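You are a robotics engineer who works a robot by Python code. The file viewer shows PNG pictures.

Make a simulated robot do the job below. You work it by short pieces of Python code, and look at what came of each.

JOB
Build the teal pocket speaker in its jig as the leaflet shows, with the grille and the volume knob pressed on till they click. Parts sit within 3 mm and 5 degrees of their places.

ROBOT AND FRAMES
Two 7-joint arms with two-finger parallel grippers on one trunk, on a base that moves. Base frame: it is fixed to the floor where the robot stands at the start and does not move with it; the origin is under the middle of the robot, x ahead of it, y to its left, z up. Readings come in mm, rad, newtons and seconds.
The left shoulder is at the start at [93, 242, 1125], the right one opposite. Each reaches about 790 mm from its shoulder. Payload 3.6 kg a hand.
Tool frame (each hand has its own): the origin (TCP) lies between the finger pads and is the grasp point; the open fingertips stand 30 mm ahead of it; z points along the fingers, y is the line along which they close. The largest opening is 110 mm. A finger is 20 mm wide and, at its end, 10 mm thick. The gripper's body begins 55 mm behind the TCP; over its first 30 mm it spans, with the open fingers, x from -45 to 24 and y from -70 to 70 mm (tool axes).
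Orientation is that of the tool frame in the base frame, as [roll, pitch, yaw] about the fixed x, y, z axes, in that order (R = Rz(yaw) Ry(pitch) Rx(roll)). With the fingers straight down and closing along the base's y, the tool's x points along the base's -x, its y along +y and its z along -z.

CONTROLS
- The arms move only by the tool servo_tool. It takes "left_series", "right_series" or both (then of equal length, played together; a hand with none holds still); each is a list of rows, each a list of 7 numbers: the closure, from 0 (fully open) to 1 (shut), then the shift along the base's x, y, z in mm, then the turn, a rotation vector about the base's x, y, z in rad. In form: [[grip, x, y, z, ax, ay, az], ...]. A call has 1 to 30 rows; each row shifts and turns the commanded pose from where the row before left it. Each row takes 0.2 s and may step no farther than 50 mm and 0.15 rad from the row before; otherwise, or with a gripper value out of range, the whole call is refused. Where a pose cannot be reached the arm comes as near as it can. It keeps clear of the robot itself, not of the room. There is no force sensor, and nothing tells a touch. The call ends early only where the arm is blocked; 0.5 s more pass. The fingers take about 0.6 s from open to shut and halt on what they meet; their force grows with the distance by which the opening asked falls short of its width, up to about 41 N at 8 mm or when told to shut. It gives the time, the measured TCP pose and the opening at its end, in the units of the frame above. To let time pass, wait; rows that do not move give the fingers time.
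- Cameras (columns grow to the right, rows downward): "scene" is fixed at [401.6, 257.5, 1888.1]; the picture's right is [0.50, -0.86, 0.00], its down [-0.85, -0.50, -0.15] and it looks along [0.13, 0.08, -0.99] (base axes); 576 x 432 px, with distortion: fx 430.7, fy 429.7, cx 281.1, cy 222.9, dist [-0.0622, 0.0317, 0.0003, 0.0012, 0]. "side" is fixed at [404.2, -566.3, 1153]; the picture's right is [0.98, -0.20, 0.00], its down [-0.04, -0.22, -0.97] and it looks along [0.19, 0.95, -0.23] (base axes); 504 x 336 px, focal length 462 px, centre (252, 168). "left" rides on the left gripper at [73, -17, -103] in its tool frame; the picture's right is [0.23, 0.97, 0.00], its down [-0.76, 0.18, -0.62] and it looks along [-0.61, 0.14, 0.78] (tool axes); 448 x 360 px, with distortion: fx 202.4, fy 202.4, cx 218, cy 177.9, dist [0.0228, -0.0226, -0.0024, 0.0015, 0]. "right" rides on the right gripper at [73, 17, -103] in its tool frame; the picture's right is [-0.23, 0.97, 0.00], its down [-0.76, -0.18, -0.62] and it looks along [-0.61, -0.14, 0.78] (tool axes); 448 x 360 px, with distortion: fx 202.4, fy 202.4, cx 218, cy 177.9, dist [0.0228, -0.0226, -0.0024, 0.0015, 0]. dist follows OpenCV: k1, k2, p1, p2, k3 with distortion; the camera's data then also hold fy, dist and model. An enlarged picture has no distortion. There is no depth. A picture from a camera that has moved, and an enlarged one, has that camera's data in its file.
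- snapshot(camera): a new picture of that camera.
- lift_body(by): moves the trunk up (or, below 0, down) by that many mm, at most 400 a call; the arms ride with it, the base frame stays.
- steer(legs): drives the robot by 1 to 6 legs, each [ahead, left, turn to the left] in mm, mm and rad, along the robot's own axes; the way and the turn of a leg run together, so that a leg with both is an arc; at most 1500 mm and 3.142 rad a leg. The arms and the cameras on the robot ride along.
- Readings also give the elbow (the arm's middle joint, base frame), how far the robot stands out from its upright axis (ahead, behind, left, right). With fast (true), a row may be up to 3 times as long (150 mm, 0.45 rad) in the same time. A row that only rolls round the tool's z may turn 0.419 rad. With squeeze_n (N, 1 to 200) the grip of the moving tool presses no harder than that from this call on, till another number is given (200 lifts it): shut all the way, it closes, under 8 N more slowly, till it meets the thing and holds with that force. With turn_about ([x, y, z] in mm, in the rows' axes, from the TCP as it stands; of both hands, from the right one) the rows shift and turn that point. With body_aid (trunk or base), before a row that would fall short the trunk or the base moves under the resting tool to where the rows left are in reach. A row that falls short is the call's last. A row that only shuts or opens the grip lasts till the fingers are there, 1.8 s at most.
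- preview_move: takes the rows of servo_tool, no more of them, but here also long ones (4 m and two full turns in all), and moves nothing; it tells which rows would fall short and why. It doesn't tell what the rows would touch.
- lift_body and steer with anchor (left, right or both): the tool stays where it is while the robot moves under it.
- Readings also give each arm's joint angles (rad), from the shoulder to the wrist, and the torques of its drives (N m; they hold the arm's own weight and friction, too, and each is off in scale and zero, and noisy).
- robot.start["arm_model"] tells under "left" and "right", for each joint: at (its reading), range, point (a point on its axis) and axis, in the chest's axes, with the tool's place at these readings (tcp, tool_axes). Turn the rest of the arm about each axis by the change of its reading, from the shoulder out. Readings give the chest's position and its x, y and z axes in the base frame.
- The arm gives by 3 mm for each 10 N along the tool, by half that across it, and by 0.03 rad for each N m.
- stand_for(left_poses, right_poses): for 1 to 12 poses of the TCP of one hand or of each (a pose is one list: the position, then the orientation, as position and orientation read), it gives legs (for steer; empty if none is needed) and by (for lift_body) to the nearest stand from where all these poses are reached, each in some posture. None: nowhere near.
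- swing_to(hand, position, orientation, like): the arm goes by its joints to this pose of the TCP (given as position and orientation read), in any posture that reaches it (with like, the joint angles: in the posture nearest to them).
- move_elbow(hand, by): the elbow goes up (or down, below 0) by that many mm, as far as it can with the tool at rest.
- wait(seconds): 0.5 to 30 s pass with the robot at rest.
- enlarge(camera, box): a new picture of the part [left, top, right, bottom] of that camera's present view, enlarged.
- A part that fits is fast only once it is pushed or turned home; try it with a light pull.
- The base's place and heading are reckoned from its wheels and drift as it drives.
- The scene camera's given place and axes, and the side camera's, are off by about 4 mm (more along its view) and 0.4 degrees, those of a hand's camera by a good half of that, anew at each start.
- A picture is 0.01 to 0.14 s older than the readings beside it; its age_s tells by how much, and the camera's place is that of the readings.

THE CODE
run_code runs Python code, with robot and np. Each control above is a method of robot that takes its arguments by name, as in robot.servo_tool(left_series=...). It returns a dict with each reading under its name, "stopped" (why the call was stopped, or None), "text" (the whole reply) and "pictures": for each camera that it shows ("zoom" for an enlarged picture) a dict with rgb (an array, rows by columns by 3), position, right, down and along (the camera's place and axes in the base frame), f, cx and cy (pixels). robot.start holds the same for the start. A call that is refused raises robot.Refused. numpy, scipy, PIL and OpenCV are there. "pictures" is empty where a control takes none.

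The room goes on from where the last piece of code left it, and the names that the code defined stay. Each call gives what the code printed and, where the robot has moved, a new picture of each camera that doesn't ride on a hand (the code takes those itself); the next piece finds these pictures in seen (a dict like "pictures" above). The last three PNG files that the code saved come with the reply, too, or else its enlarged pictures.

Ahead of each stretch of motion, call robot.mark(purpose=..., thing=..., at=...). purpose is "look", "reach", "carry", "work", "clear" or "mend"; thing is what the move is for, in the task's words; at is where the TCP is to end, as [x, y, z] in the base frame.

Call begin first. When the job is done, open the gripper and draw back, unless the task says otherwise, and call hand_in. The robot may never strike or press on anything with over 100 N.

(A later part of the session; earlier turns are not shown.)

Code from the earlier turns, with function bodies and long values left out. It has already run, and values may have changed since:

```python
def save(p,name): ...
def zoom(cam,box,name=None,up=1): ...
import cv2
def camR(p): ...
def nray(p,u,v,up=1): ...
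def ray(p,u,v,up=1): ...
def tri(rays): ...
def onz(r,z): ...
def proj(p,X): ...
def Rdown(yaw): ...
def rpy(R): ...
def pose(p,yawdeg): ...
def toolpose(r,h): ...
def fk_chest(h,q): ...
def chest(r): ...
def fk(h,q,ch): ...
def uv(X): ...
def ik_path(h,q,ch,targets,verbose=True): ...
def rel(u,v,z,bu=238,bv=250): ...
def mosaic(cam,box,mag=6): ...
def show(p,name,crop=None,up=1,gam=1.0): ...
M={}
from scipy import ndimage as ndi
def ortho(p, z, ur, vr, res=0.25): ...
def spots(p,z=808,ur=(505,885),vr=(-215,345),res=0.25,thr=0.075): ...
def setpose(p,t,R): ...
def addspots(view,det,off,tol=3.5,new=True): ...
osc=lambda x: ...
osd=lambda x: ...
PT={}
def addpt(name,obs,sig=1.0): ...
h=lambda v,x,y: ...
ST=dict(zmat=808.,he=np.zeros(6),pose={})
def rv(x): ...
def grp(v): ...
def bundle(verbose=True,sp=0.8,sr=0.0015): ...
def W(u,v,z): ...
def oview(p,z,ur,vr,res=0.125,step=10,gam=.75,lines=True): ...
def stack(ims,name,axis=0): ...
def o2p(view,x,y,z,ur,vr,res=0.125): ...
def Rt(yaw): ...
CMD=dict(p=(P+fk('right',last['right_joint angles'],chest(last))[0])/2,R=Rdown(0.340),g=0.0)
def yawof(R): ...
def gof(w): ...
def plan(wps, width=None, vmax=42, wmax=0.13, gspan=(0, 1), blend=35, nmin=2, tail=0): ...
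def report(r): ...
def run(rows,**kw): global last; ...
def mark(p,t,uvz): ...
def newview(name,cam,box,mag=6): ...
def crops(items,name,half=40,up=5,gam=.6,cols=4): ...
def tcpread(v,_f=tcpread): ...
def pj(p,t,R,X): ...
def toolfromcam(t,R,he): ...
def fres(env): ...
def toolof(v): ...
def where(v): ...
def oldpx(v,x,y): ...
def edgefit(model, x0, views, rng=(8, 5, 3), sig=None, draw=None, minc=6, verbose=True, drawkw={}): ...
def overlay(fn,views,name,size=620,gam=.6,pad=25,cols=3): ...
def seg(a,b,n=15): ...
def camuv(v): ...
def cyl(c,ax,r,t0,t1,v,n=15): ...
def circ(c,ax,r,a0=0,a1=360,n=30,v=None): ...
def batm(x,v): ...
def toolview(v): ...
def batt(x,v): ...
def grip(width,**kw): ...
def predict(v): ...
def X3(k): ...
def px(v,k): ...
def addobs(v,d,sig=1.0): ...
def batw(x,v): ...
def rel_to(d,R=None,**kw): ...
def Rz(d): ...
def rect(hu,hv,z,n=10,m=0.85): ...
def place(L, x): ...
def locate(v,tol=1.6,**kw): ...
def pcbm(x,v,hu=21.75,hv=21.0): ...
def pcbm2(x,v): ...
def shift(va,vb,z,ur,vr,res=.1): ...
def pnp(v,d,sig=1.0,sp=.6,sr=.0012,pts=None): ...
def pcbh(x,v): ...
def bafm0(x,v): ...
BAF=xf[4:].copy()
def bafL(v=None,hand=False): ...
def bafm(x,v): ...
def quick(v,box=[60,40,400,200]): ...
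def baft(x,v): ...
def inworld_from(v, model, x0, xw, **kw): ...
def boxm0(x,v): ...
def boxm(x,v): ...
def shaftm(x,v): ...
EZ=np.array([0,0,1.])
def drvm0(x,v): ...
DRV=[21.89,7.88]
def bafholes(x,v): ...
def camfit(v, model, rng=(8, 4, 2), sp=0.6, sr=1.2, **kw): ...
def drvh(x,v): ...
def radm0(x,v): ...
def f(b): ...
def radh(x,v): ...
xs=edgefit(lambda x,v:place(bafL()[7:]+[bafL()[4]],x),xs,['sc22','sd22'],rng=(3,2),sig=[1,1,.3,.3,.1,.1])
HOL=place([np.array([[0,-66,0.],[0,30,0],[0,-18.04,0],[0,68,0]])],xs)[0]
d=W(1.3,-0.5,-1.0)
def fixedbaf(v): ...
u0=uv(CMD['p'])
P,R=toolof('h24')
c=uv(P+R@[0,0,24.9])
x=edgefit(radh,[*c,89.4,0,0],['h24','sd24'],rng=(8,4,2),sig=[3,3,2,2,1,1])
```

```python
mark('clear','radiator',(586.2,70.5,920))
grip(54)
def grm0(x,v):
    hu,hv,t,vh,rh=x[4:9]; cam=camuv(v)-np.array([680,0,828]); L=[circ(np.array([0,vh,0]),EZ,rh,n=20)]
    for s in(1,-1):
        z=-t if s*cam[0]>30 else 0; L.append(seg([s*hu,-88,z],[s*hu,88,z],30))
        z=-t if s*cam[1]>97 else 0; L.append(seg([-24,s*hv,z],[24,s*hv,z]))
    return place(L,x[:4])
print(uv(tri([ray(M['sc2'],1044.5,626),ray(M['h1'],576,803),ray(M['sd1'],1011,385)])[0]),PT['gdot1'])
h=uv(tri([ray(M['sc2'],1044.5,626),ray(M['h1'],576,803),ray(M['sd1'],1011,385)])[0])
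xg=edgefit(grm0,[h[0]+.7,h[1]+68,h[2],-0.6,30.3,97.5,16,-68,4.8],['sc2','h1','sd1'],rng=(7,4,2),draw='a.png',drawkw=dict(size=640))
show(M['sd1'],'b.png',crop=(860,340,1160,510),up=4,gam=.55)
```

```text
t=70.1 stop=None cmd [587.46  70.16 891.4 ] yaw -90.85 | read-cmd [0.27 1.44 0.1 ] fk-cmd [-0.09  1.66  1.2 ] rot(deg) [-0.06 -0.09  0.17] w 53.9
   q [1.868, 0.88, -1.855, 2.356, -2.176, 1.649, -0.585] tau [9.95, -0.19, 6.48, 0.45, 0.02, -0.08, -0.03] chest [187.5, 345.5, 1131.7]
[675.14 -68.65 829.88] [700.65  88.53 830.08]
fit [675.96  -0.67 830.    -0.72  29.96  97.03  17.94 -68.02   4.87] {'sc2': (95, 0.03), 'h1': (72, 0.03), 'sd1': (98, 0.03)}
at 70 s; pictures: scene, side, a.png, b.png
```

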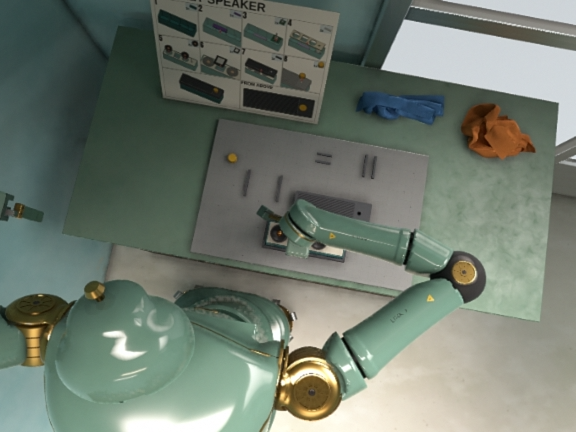

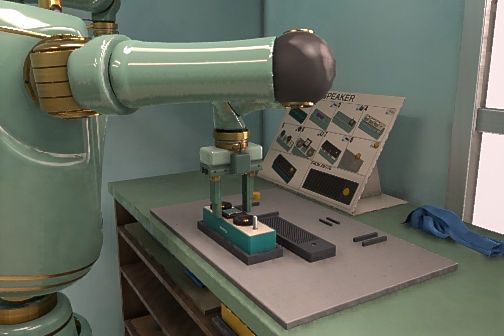

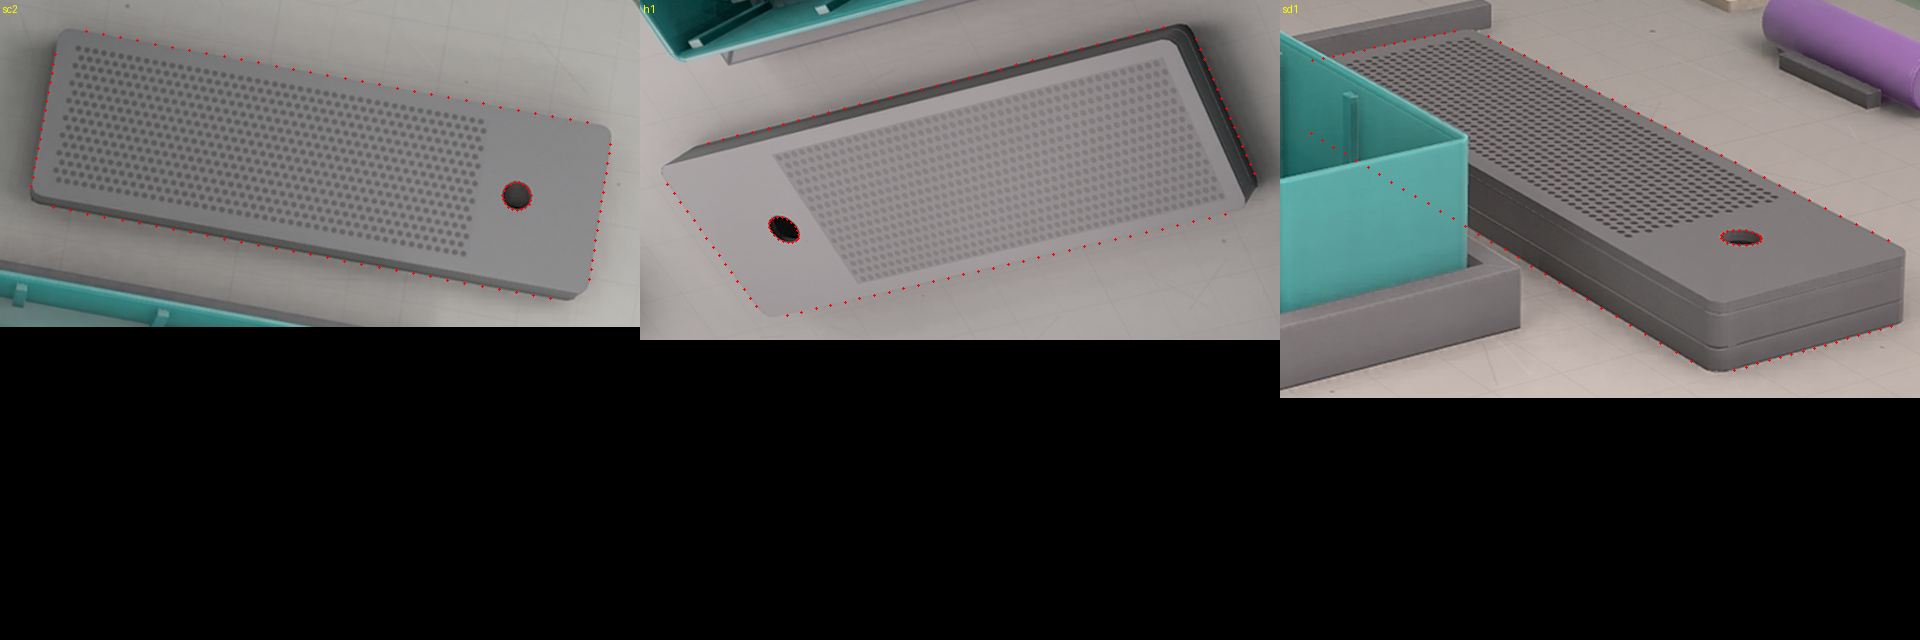

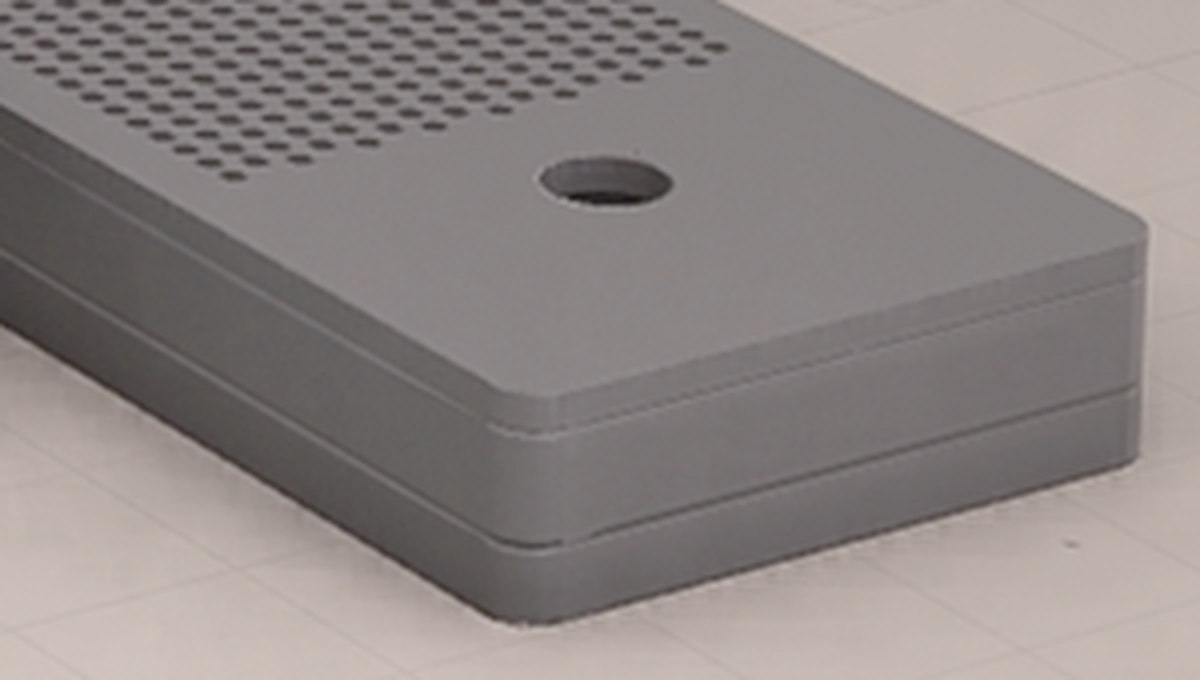

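```python
u0=uv(CMD['p'])
mark('reach','grille',(676,-0.7,846))
run(plan([((u0[0],u0[1],925),None),((676.5,-1.7,925),Rt(-90.8)),((676.5,-1.7,845.6),None)],blend=20,vmax=32,width=73,gspan=(.2,.55),tail=1))
newview('h25','right',[100,0,380,220]); predict('h25')
GR=xg[4:].copy()
def grh(x,v):
    hu,hv,t,vh,rh=GR
    if v[0]=='h': L=[seg([s*hu,20,0],[s*hu,hv-8,0],25) for s in(1,-1)]+[seg([-24,hv,0],[24,hv,0]),circ(np.array([0,vh,0]),EZ,rh,n=20)]
    else: L=[seg([hu,-88,0],[hu,-25,0],20),seg([-hu,-88,-t],[-hu,-20,-t],20),seg([-hu,30,-t],[-hu,88,-t],20),seg([-24,-hv,-t],[24,-hv,-t]),seg([-24,hv,0],[10,hv,0]),circ(np.array([0,vh,0]),EZ,rh,n=20)]
    return place(L,x)
x=edgefit(grh,xg[:4],['h25'],rng=(12,5,2),sig=[3,3,1,2],draw='a.png',drawkw=dict(size=800,pad=120)); P,R=toolof('h25'); print('centre - tip',x[:3]-uv(P+30*R[:,2]),'yaw',x[3]-90-yawof(R)); where('h25')
newview('sc25','scene',[258,205,354,277]); newview('sd25','side',[195,190,290,260])
show(M['sd25'],'b.png',up=1.6,gam=.7); show(M['sc25'],'c.png',up=1.6,gam=.7)
```

```text
t=73.1 stop=None cmd [676.5  -1.7 845.6] yaw -90.8 | read-cmd [-0.58  3.32  0.5 ] fk-cmd [-0.17  3.46  1.78] rot(deg) [ 0.17 -0.09  0.12] w 72.8
   q [1.791, 0.955, -1.895, 1.99, -2.135, 1.522, -0.962] tau [12.16, 0.22, 7.39, -0.02, 0.19, -0.01, -0.16] chest [187.5, 345.5, 1131.7]
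fit [675.82  -0.67 829.95  -0.76] {'h25': (38, 0.23)}
centre - tip [-0.02 -2.69 13.68] yaw -0.05199295815741323
h25 TCP [675.8    1.9  846.27] tip [675.85   2.02 816.27] yaw -90.7 true-cmd [-0.7   3.6   0.67] rot(deg) [ 0.23 -0.09  0.1 ]
at 73 s; pictures: scene, side, a.png, b.png, c.png
```

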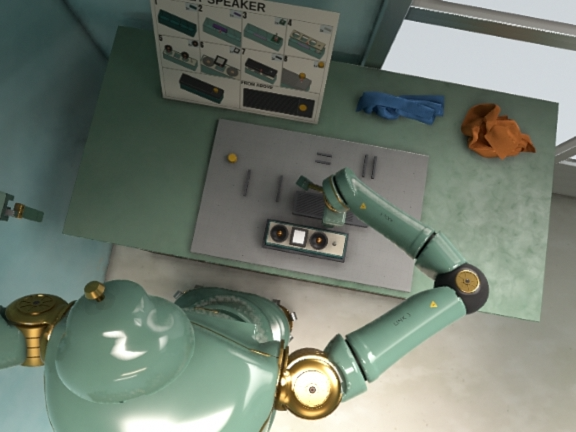

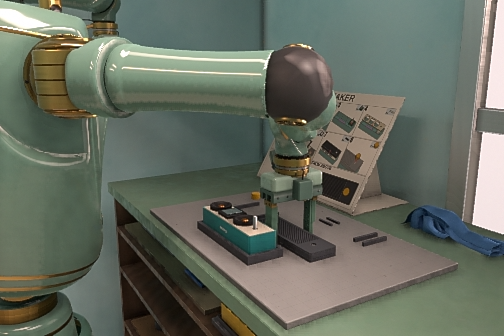

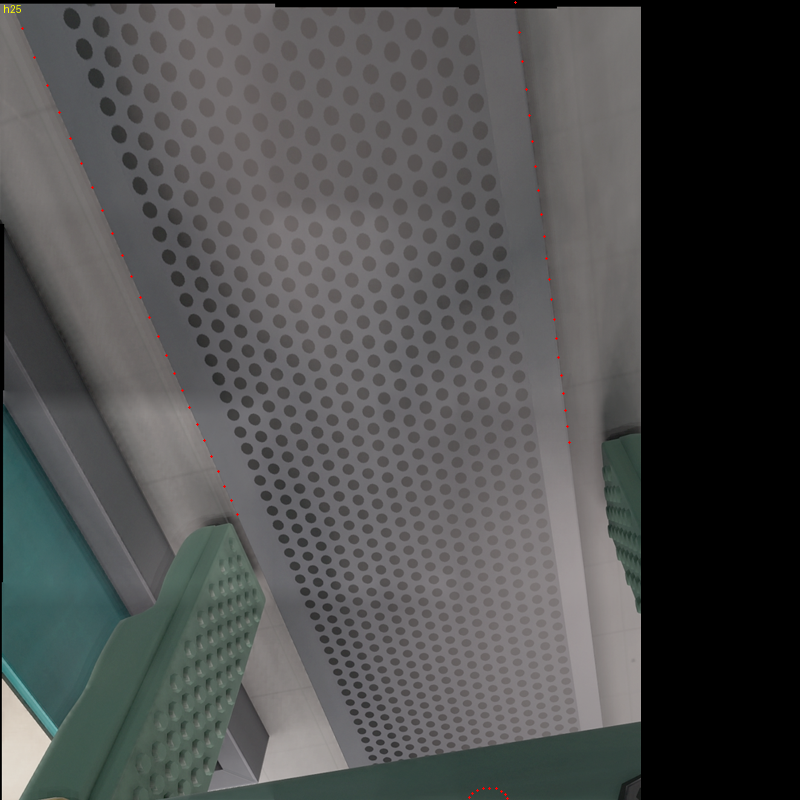

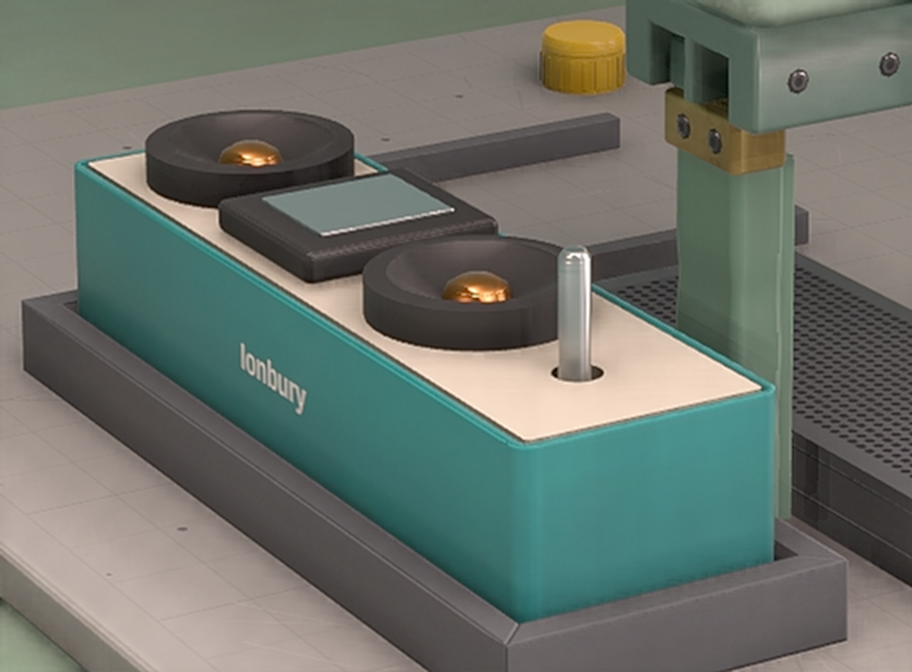

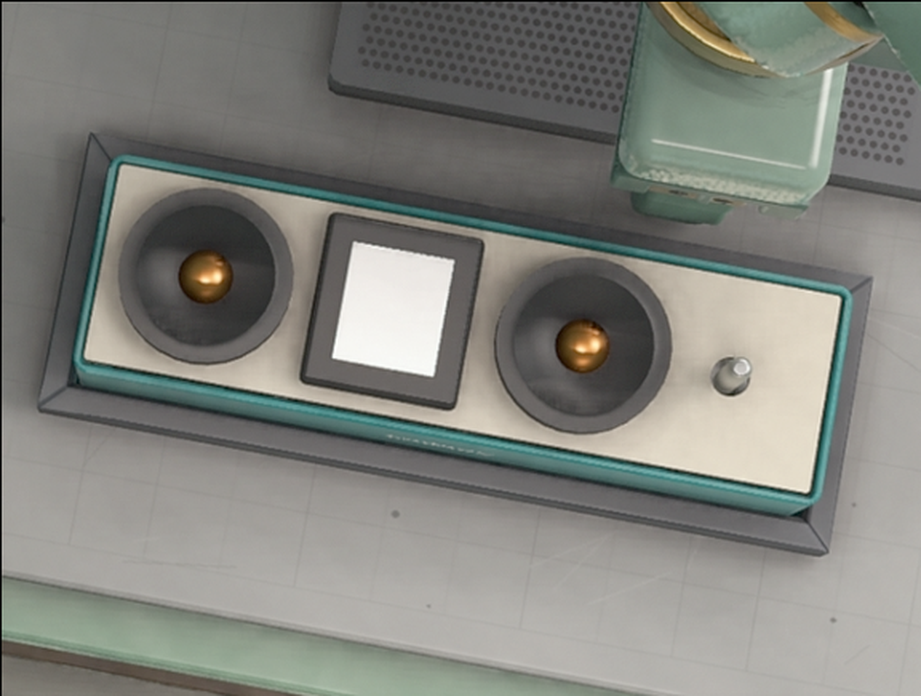

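```python
xs=edgefit(lambda x,v:place(bafL()[:5] if v[:2]=='sc' else [bafL()[1],bafL()[3][:9],bafL()[2],bafL()[4]],x),xs,['sc25','sd25'],rng=(3,2),sig=[1,1,.3,.3,.1,.1])
HOL=place([np.array([[0,-66,0.],[0,30,0],[0,-18.04,0],[0,68,0]])],xs)[0]
def drvs(x,v):
    c=np.array(x[:3])
    return [circ(c,EZ,DRV[0],95,265,v=v),circ(c-DRV[1]*EZ,EZ,DRV[0],-80,80,v=v)]
for i in(0,1):
    x=edgefit(drvs,HOL[i]+[0,0,7.9],['sc25','sd25'],rng=(4,2),verbose=False); print('driver off',x-HOL[i]-[0,0,7.88])
x=edgefit(radh,[*(HOL[2]+[0,0,7.2]),89.4,0,0],['sc25','sd25'],rng=(4,2),sig=[3,3,2,2,2,2],verbose=False); print('rad off',x[:3]-HOL[2]-[0,0,7.2],x[3:])
def shaftm(x,v):
    c=np.array(x[:3]); return (cyl(c,EZ,2.55,-18,-3,v) if v[:2]!='sc' else [])+[circ(c,EZ,1.6,130,230,n=8,v=v) if v[:2]=='sd' else circ(c-1.2*EZ,EZ,2.55,100,260,n=12,v=v)]
s0=edgefit(shaftm,[804.3,-164.4,861.3],['sc3','sd1'],rng=(4,2)); s1=edgefit(shaftm,[585.1,-15.3,883.6],['sc25','sd25'],rng=(4,2)); print('board top now',813.7+s1[2]-s0[2],'rail',PT['rail1a'][2],PT['rail1c'][2])
def boxm(x,v): return boxm0(np.r_[x[0],x[1],859.7,x[2],27.97,95.05],v)
xbx=edgefit(boxm,[585.9,52.4,-.6],['sc25','sd25'],rng=(2,1.5),draw='a.png',drawkw=dict(size=900))
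```

```text
fit [585.88  52.75 860.12 179.32   0.11   0.1 ] {'sc25': (126, 0.02), 'sd25': (59, 0.05)}
driver off [ 0.45 -0.2  -0.17]
driver off [ 0.51  0.12 -0.02]
rad off [0.48 0.21 0.36] [89.45  1.07 -0.37]
fit [ 804.81 -164.46  860.7 ] {'sc3': (12, 0.21), 'sd1': (34, 0.36)}
fit [585.08 -14.37 882.62] {'sc25': (12, 0.28), 'sd25': (38, 0.73)}
board top now 835.6130744487737 rail 833.9533931194239 833.7170490564922
fit [585.8   52.37  -0.66] {'sc25': (70, 0.2), 'sd25': (65, 0.54)}
at 73 s; pictures: a.png
```

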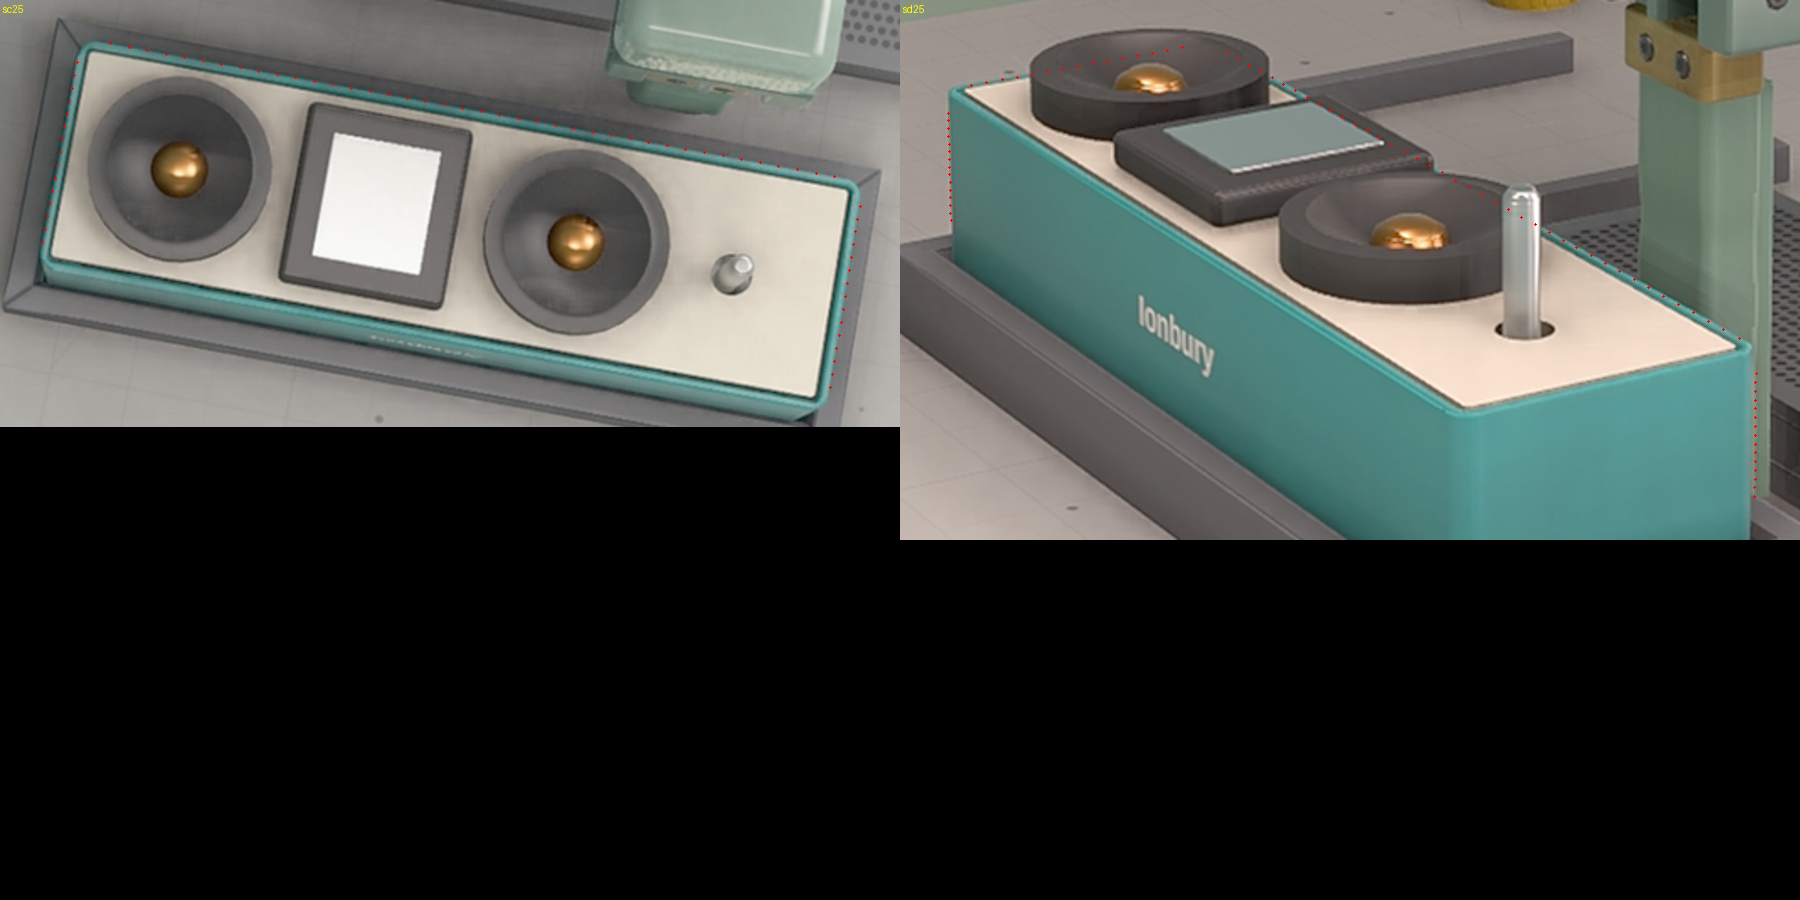

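```python
run([[1,0,0,0,0,0,0]],squeeze_n=200)
mark('carry','grille',(585.8,55.1,888))
u0=uv(CMD['p'])
run(plan([((u0[0],u0[1],936),None),((586.5,53.7,938),Rt(-90.75)),((586.5,53.7,906),None)],blend=18,vmax=30,tail=1))
newview('h26','right',[60,0,400,220]); newview('sd26','side',[190,180,290,265]); newview('sc26','scene',[255,200,351,272]); locate('h26',tol=2.5)
show(M['h26'],'a.png',gam=.6,up=.6); show(M['sd26'],'b.png',up=1.8,gam=.7); show(M['sc26'],'c.png',up=1.6,gam=.7)
```

```text
t=74.0 stop=None cmd [676.5  -1.7 845.6] yaw -90.8 | read-cmd [-0.46  3.06  0.9 ] fk-cmd [-0.38  3.66  1.82] rot(deg) [ 0.17 -0.04  0.12] w 59.3
   q [1.791, 0.953, -1.895, 1.988, -2.133, 1.524, -0.963] tau [11.69, 0.1, 6.83, -0.39, -0.22, -0.1, 0.04] chest [187.3, 345.4, 1131.7]
t=76.6 stop=None cmd [586.5  53.7 906. ] yaw -90.75 | read-cmd [-3.57  0.6   0.5 ] fk-cmd [-2.83  0.86  0.5 ] rot(deg) [ 0.17 -0.09  0.07] w 59.3
   q [1.944, 0.951, -1.859, 2.391, -2.121, 1.67, -0.642] tau [10.35, -1.16, 6.42, -0.58, 0.08, -0.07, -0.09] chest [188.8, 345.1, 1126.4]
spots 3 6
at 77 s; pictures: scene, side, a.png, b.png, c.png
```

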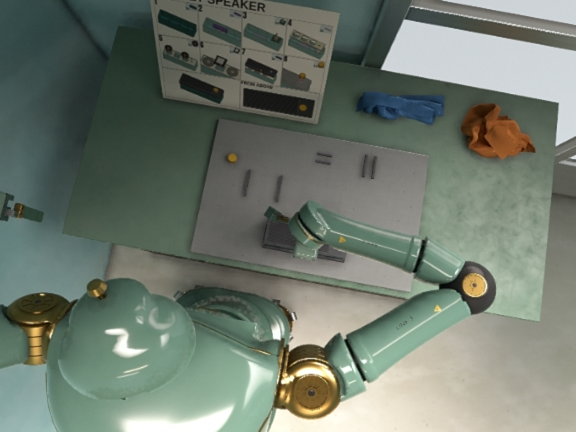

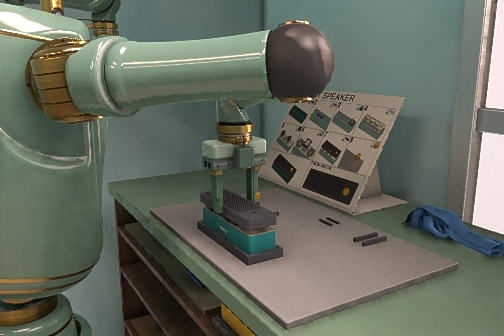

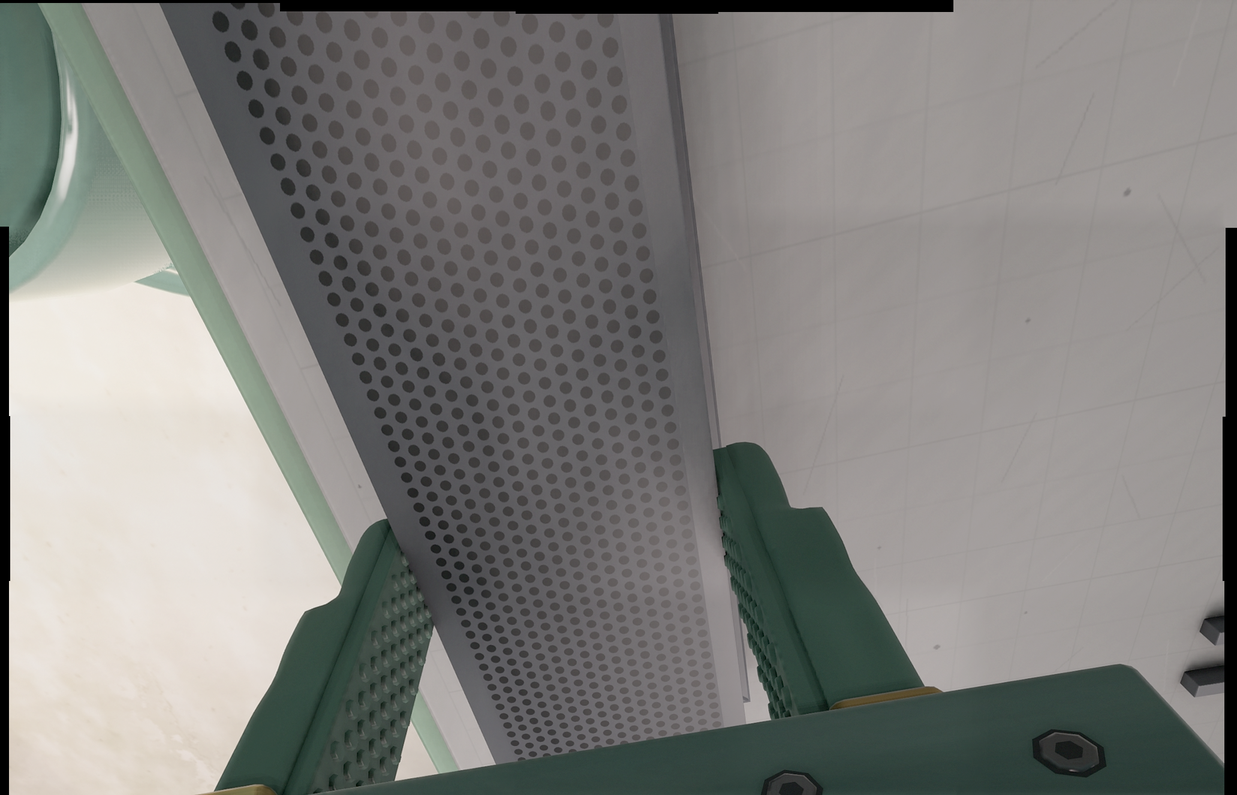

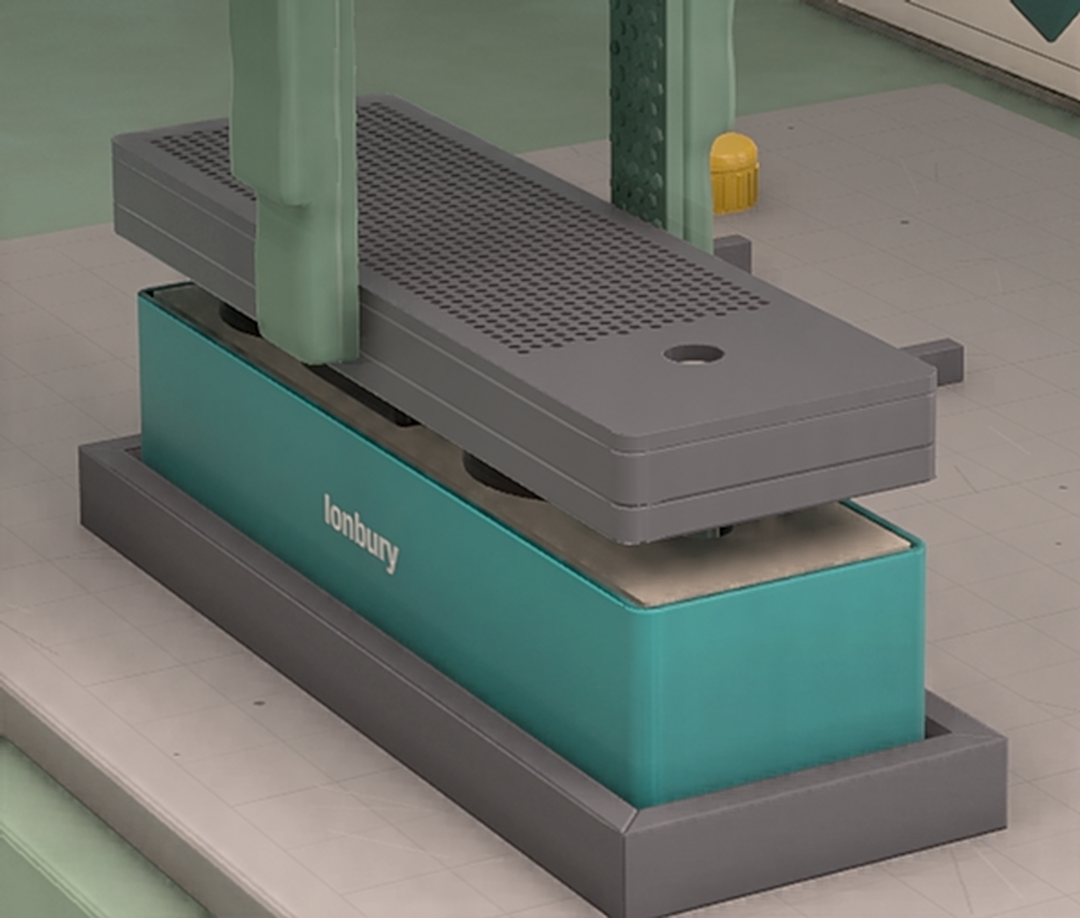

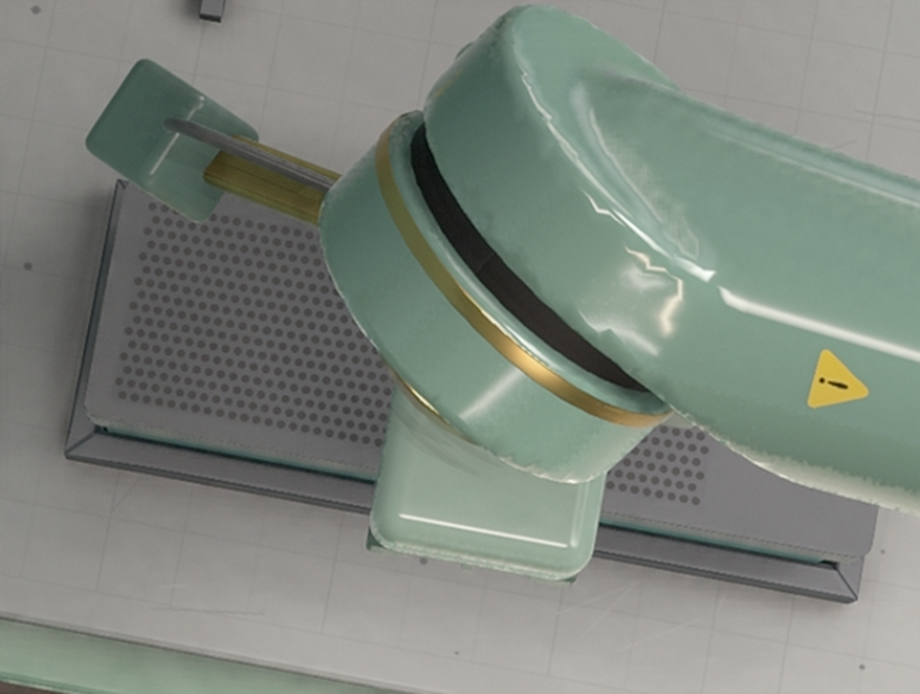

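```python
bundle(False,sp=.5); where('h26'); print(ST['det']['tcp h26'],np.abs(ST['det']['h26']).max())
def grh(x,v):
    hu,hv,t,vh,rh=GR
    if v[0]=='h': L=[seg([s*hu,20,0],[s*hu,hv-25,0],25) for s in(1,-1)]+[seg([s*hu,-55,0],[s*hu,-22,0],15) for s in(1,-1)]
    elif v[:2]=='sd': L=[seg([hu,-88,0],[hu,-25,0],20),seg([-hu,-88,-t],[-hu,-20,-t],20),seg([-hu,35,-t],[-hu,88,-t],20),seg([-24,-hv,-t],[24,-hv,-t]),seg([-24,hv,0],[-8,hv,0],8),circ(np.array([0,vh,0]),EZ,rh,n=20),seg([hu,65,0],[hu,88,0],8)]
    else: L=[seg([-24,hv,0],[15,hv,0]),seg([-hu,88,-t],[-hu,35,-t]),seg([-hu,-88,-t],[-hu,-40,-t]),seg([-25,-hv,0],[-19,-hv,0],5)]
    return place(L,x)
P,R=toolof('h26'); c=uv(P+R@[-2.7,0,16.3]); print(c)
xq=edgefit(grh,[*c,-0.7,0,0],['h26','sd26','sc26'],rng=(5,3,2),sig=[3,3,3,2,1,1],draw='a.png')
inh=R.T@(W(*xq[:3])-P); print('in hand',inh,'need',xbx[:2]-xq[:2],xbx[2]-xq[3])
```

```text
h26 TCP [584.09  54.89 906.75] tip [584.11  55.   876.75] yaw -90.68 true-cmd [-2.41  1.19  0.75] rot(deg) [ 0.21 -0.04  0.07]
[ 0.29  0.24  0.65  0.43 -0.76  0.07] 0.12667372073201477
[584.07  52.25 890.44]
fit [584.03  53.04 889.99  -0.72  -0.05  -0.08] {'h26': (71, 0.29), 'sd26': (110, 0.26), 'sc26': (50, 1.7)}
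in hand [-1.91 -0.05 16.75] need [ 1.77 -0.68] 0.06058500236802222
at 77 s; pictures: a.png
```

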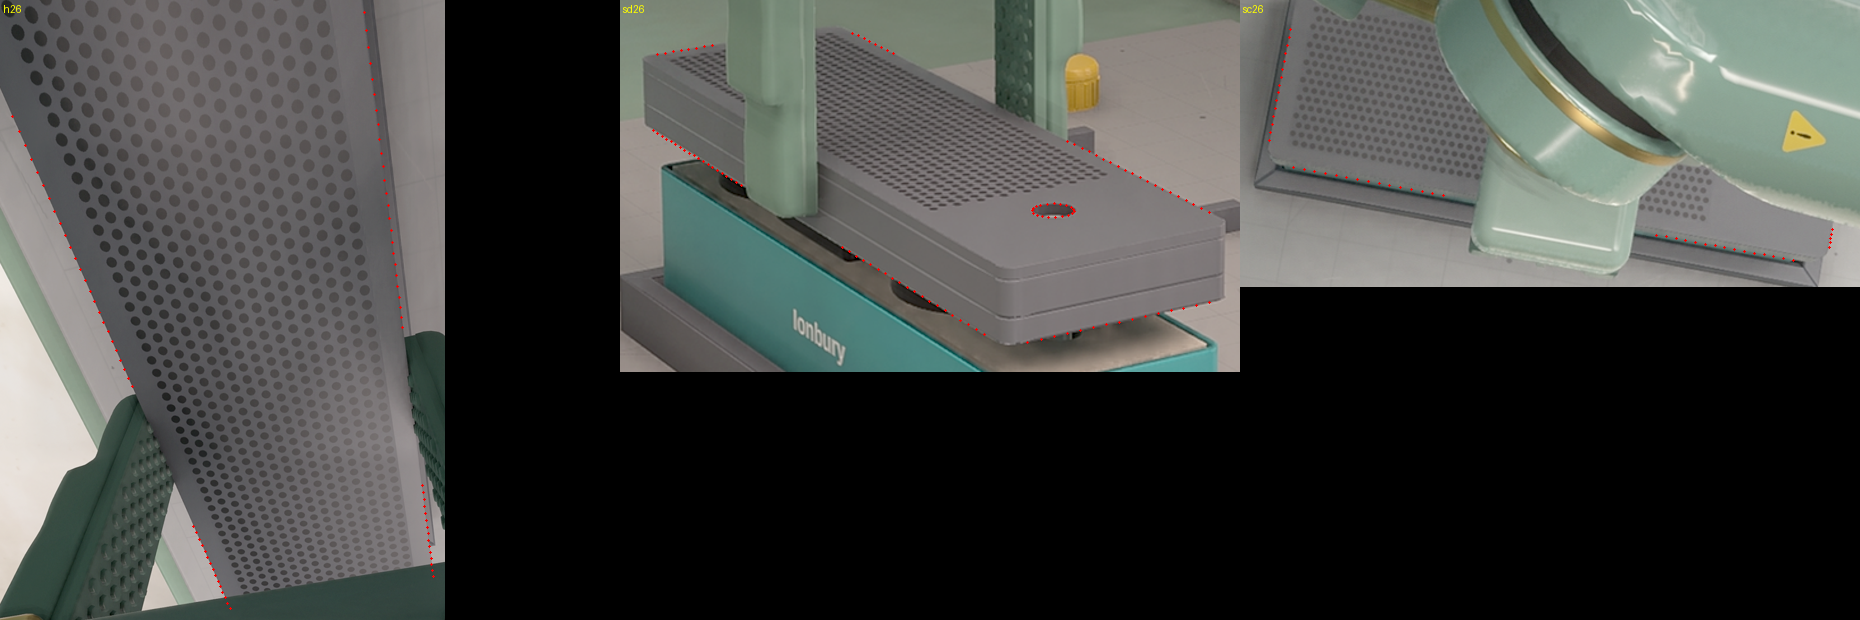

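```python
u0=uv(CMD['p'])
run(plan([(tuple(u0+[1.0,-0.6,-2]),None),(tuple(u0+[1.0,-0.6,-10]),None)],vmax=5,blend=1))
def look_grille(n,z=16.75):
    newview(f'h{n}','right',[60,0,400,220]); newview(f'sd{n}','side',[190,180,290,265]); newview(f'sc{n}','scene',[255,200,351,272]); locate(f'h{n}',tol=2.2)
    bundle(False,sp=.5); where(f'h{n}')
    P,R=toolof(f'h{n}'); c=uv(P+R@[-1.91,-.05,z])
    m=lambda x,v:[l for i,l in enumerate(grh(x,v)) if not(v[:2]=='sc' and i in(1,2)) and not(v[0]=='h' and i==2)]
    x=edgefit(m,[*c,-0.7,0,0],[f'h{n}',f'sd{n}',f'sc{n}'],rng=(5,3,2),sig=[3,3,3,2,1,1])
    print('in hand',R.T@(W(*x[:3])-P),'need',xbx[:2]-x[:2],xbx[2]-x[3]); show(M[f'sd{n}'],'b.png',up=1.8,gam=.7); return x
xq=look_grille(27)
```

```text
t=78.0 stop=None cmd [587.5  53.1 896. ] yaw -90.75 | read-cmd [-1.13  2.18  1.6 ] fk-cmd [-1.37  1.61  0.89] rot(deg) [ 0.17 -0.09  0.07] w 59.3
   q [1.92, 0.946, -1.871, 2.379, -2.145, 1.651, -0.637] tau [10.03, -0.79, 5.5, -0.53, 0.02, -0.07, -0.04] chest [188.8, 345.1, 1126.4]
spots 3 6
h27 TCP [586.34  55.16 897.09] tip [586.35  55.25 867.09] yaw -90.7 true-cmd [-1.16  2.06  1.09] rot(deg) [ 0.18 -0.02  0.05]
fit [586.24  53.28 880.28  -0.73  -0.06  -0.24] {'h27': (56, 0.04), 'sd27': (109, 0.25), 'sc27': (20, 0.04)}
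in hand [-1.93 -0.08 16.81] need [-0.44 -0.91] 0.0720479534829096
at 78 s; pictures: scene, side, b.png
```

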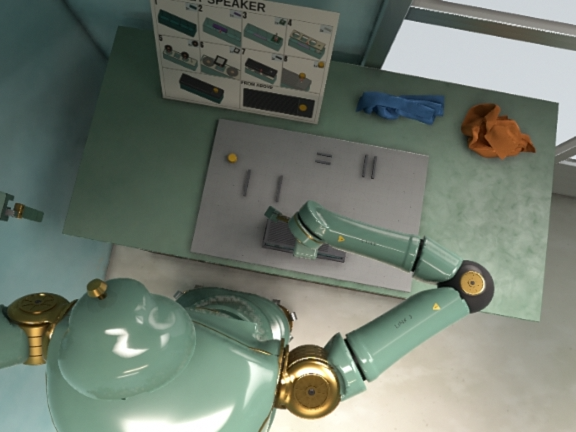

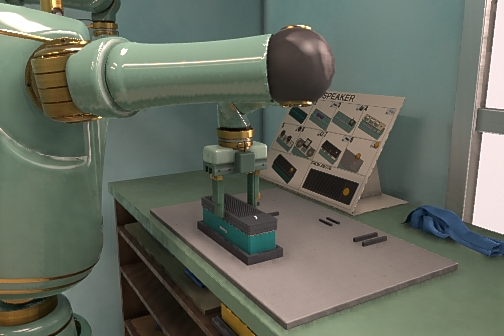

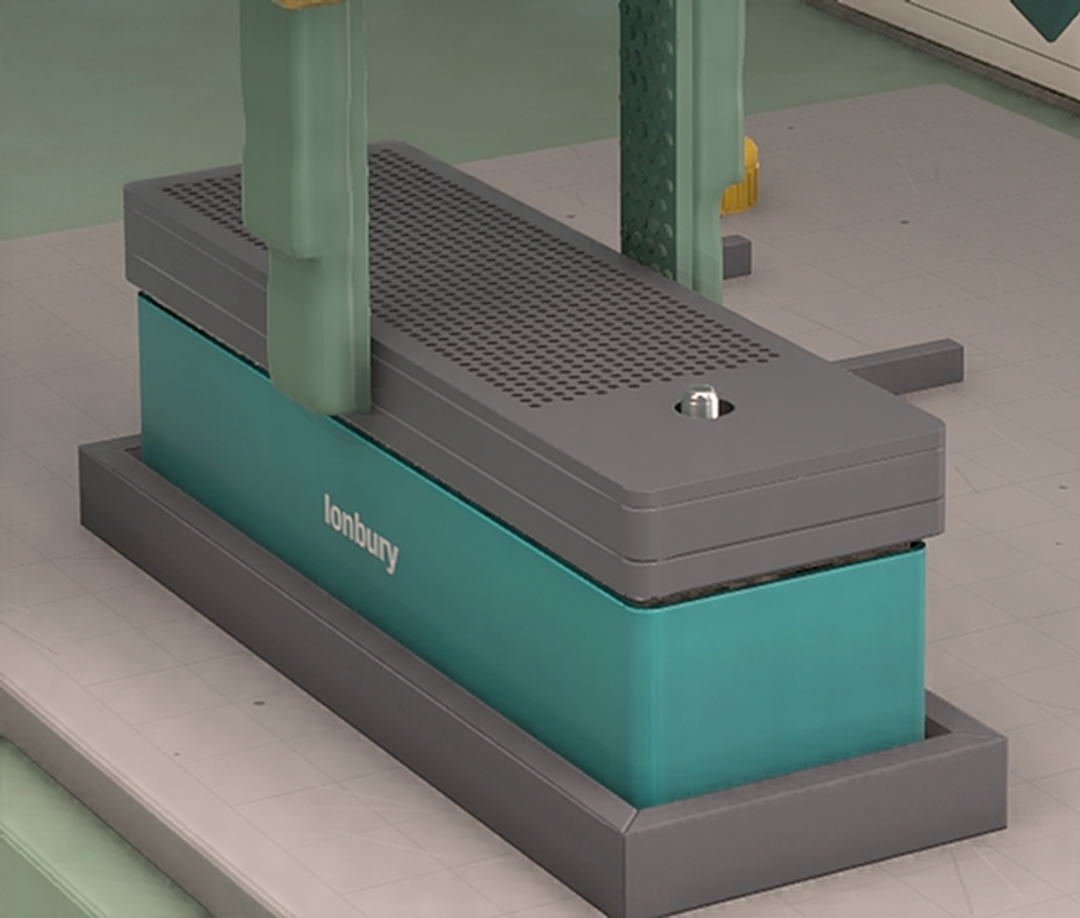

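```python
u0=uv(CMD['p'])
run(plan([(tuple(u0+[-0.45,-0.9,-0.8]),Rt(-90.7)),(tuple(u0+[-0.45,-0.9,-8.4]),None)],vmax=3.5,blend=.6))
xq=look_grille(28)
```

```text
t=79.3 stop=None cmd [587.05  52.2  887.6 ] yaw -90.7 | read-cmd [-0.91  2.74  1.1 ] fk-cmd [-2.    2.06  2.02] rot(deg) [ 0.17 -0.09  0.02] w 59.3
   q [1.902, 0.946, -1.881, 2.379, -2.166, 1.639, -0.627] tau [9.22, -0.19, 5.38, 0.18, 0.21, -0.05, -0.12] chest [188.6, 345.1, 1126.4]
spots 3 6
h28 TCP [585.33  54.63 889.67] tip [585.36  54.72 859.67] yaw -90.7 true-cmd [-1.72  2.43  2.07] rot(deg) [ 0.18 -0.05 -0.  ]
fit [585.29  52.7  872.88  -0.73  -0.09  -0.1 ] {'h28': (57, 0.05), 'sd28': (108, 0.28), 'sc28': (20, 0.0)}
in hand [-1.98 -0.03 16.78] need [ 0.5  -0.33] 0.06360217553076386
at 79 s; pictures: scene, side, b.png
```

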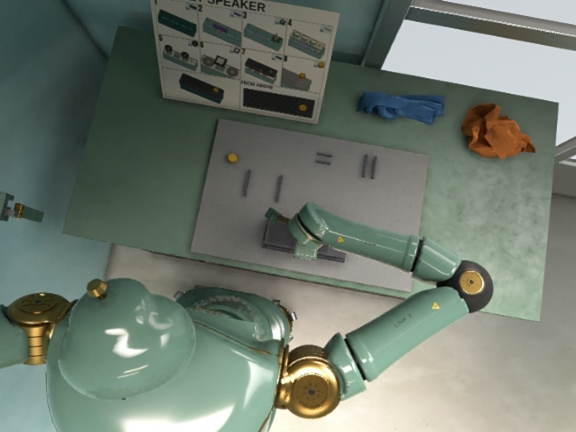

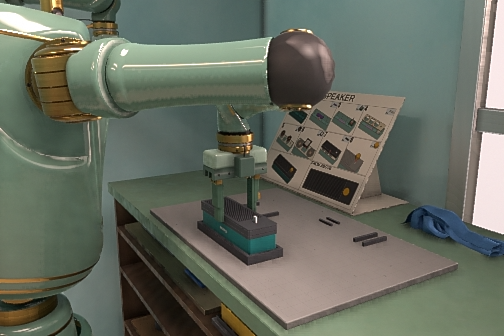

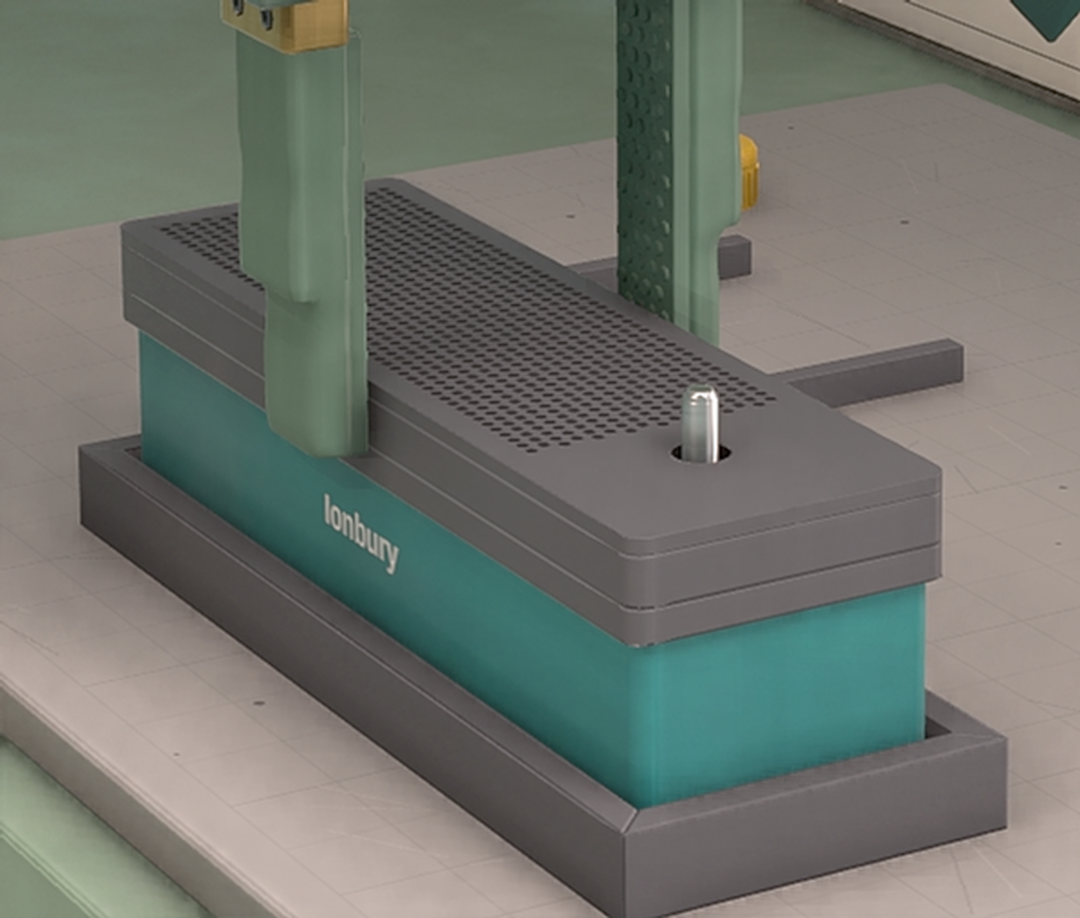

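```python
mark('work','grille',(585.6,54.5,888.8))
run(rel_to([0.2,0,-8],vmax=3,tail=1))
xq=look_grille(29)
```

```text
t=80.5 stop=None cmd [587.25  52.2  879.6 ] yaw -90.7 | read-cmd [-0.99  2.49  9.5 ] fk-cmd [-2.17  3.65  9.45] rot(deg) [ 0.17 -0.09  0.02] w 59.3
   q [1.897, 0.944, -1.881, 2.374, -2.168, 1.637, -0.632] tau [4.63, -1.03, 1.94, -0.99, -0.2, -0.51, 0.01] chest [187.0, 346.1, 1126.9]
spots 3 6
h29 TCP [585.43  54.48 888.62] tip [585.46  54.57 858.62] yaw -90.64 true-cmd [-1.82  2.28  9.02] rot(deg) [ 0.16 -0.07  0.06]
fit [585.38  52.57 871.83  -0.68  -0.09  -0.13] {'h29': (56, 0.03), 'sd29': (106, 0.25), 'sc29': (20, 0.13)}
in hand [-1.97 -0.05 16.78] need [ 0.42 -0.2 ] 0.019048991531786852
at 81 s; pictures: scene, side, b.png
```

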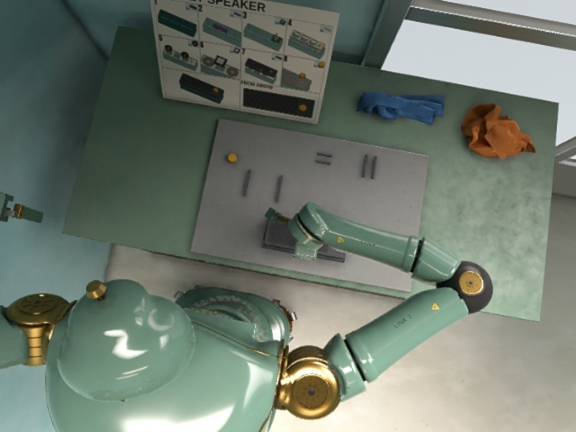

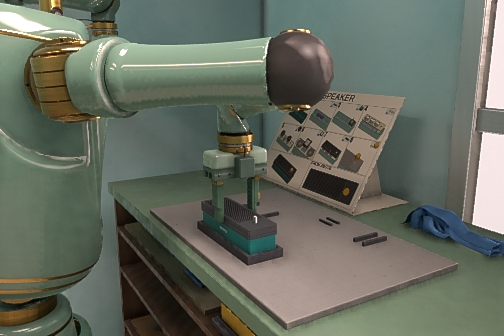

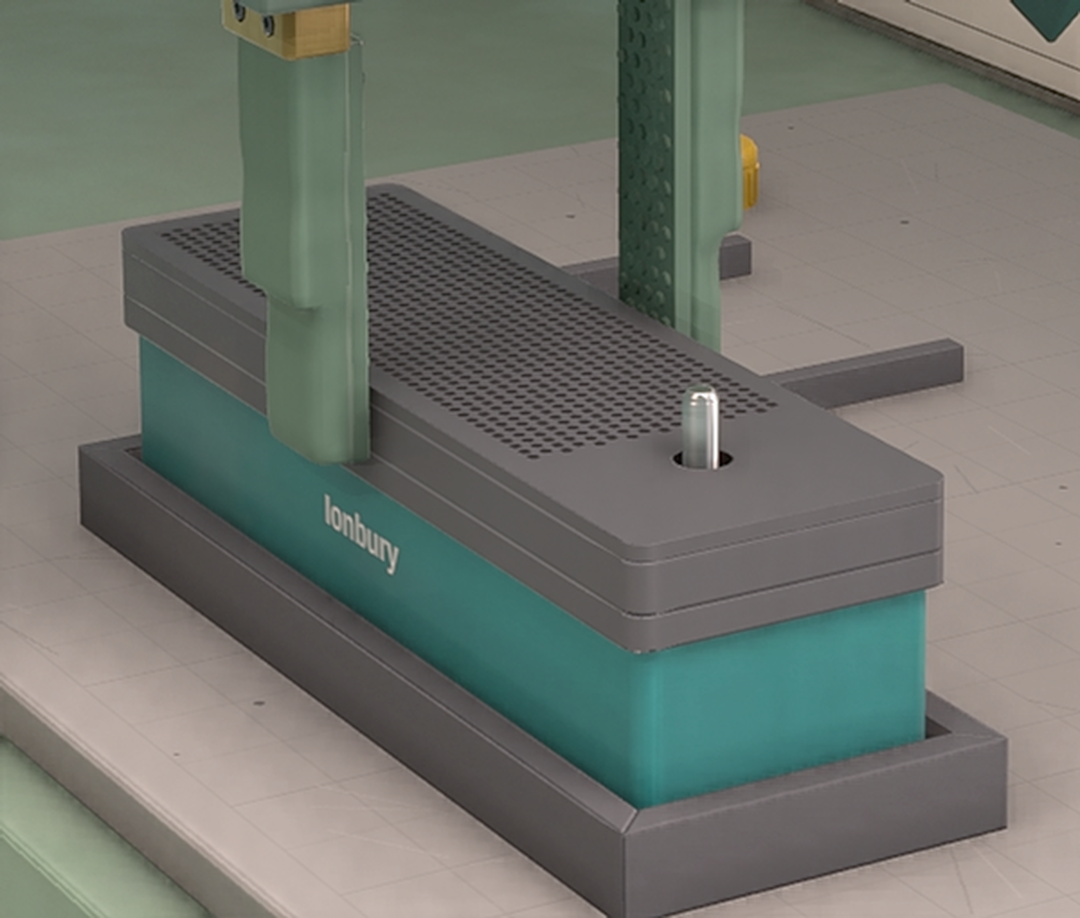

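```python
run(rel_to([0.3,-0.2,11.0],vmax=5))
xq=look_grille(30)
def imshift(va,vb,box):
    f=lambda v:(lambda g:ndi.gaussian_filter(g,.8)-ndi.gaussian_filter(g,6))(M[v]['rgb'].astype(np.float32).mean(2))[box[1]:box[3],box[0]:box[2]]
    a,b=f(va),f(vb); (dx,dy),_=cv2.phaseCorrelate(a.astype(np.float64),b.astype(np.float64),cv2.createHanningWindow(a.shape[::-1],cv2.CV_64F)); return round(dx,2),round(dy,2)
print('label px',imshift('sd29','sd30',(160,262,240,335)),'grille px',imshift('sd29','sd30',(320,280,400,370)))
```

```text
t=81.9 stop=None cmd [587.55  52.   890.6 ] yaw -90.7 | read-cmd [-0.88  1.47  0.  ] fk-cmd [-0.93  1.9   1.16] rot(deg) [ 0.17 -0.04  0.02] w 59.3
   q [1.906, 0.949, -1.876, 2.377, -2.159, 1.644, -0.637] tau [10.49, -0.68, 7.04, 0.03, -0.08, -0.07, 0.01] chest [189.3, 345.6, 1126.4]
spots 3 6
h30 TCP [586.44  53.8  891.18] tip [586.43  53.91 861.18] yaw -90.67 true-cmd [-1.11  1.8   0.58] rot(deg) [0.21 0.03 0.03]
fit [586.37  51.99 874.39  -0.7   -0.05  -0.05] {'h30': (56, 0.24), 'sd30': (108, 0.26), 'sc30': (20, 0.24)}
in hand [-1.87 -0.04 16.78] need [-0.57  0.37] 0.04026110680982664
label px (3.35, -7.37) grille px (3.68, -8.52)
at 82 s; pictures: scene, side, b.png
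```

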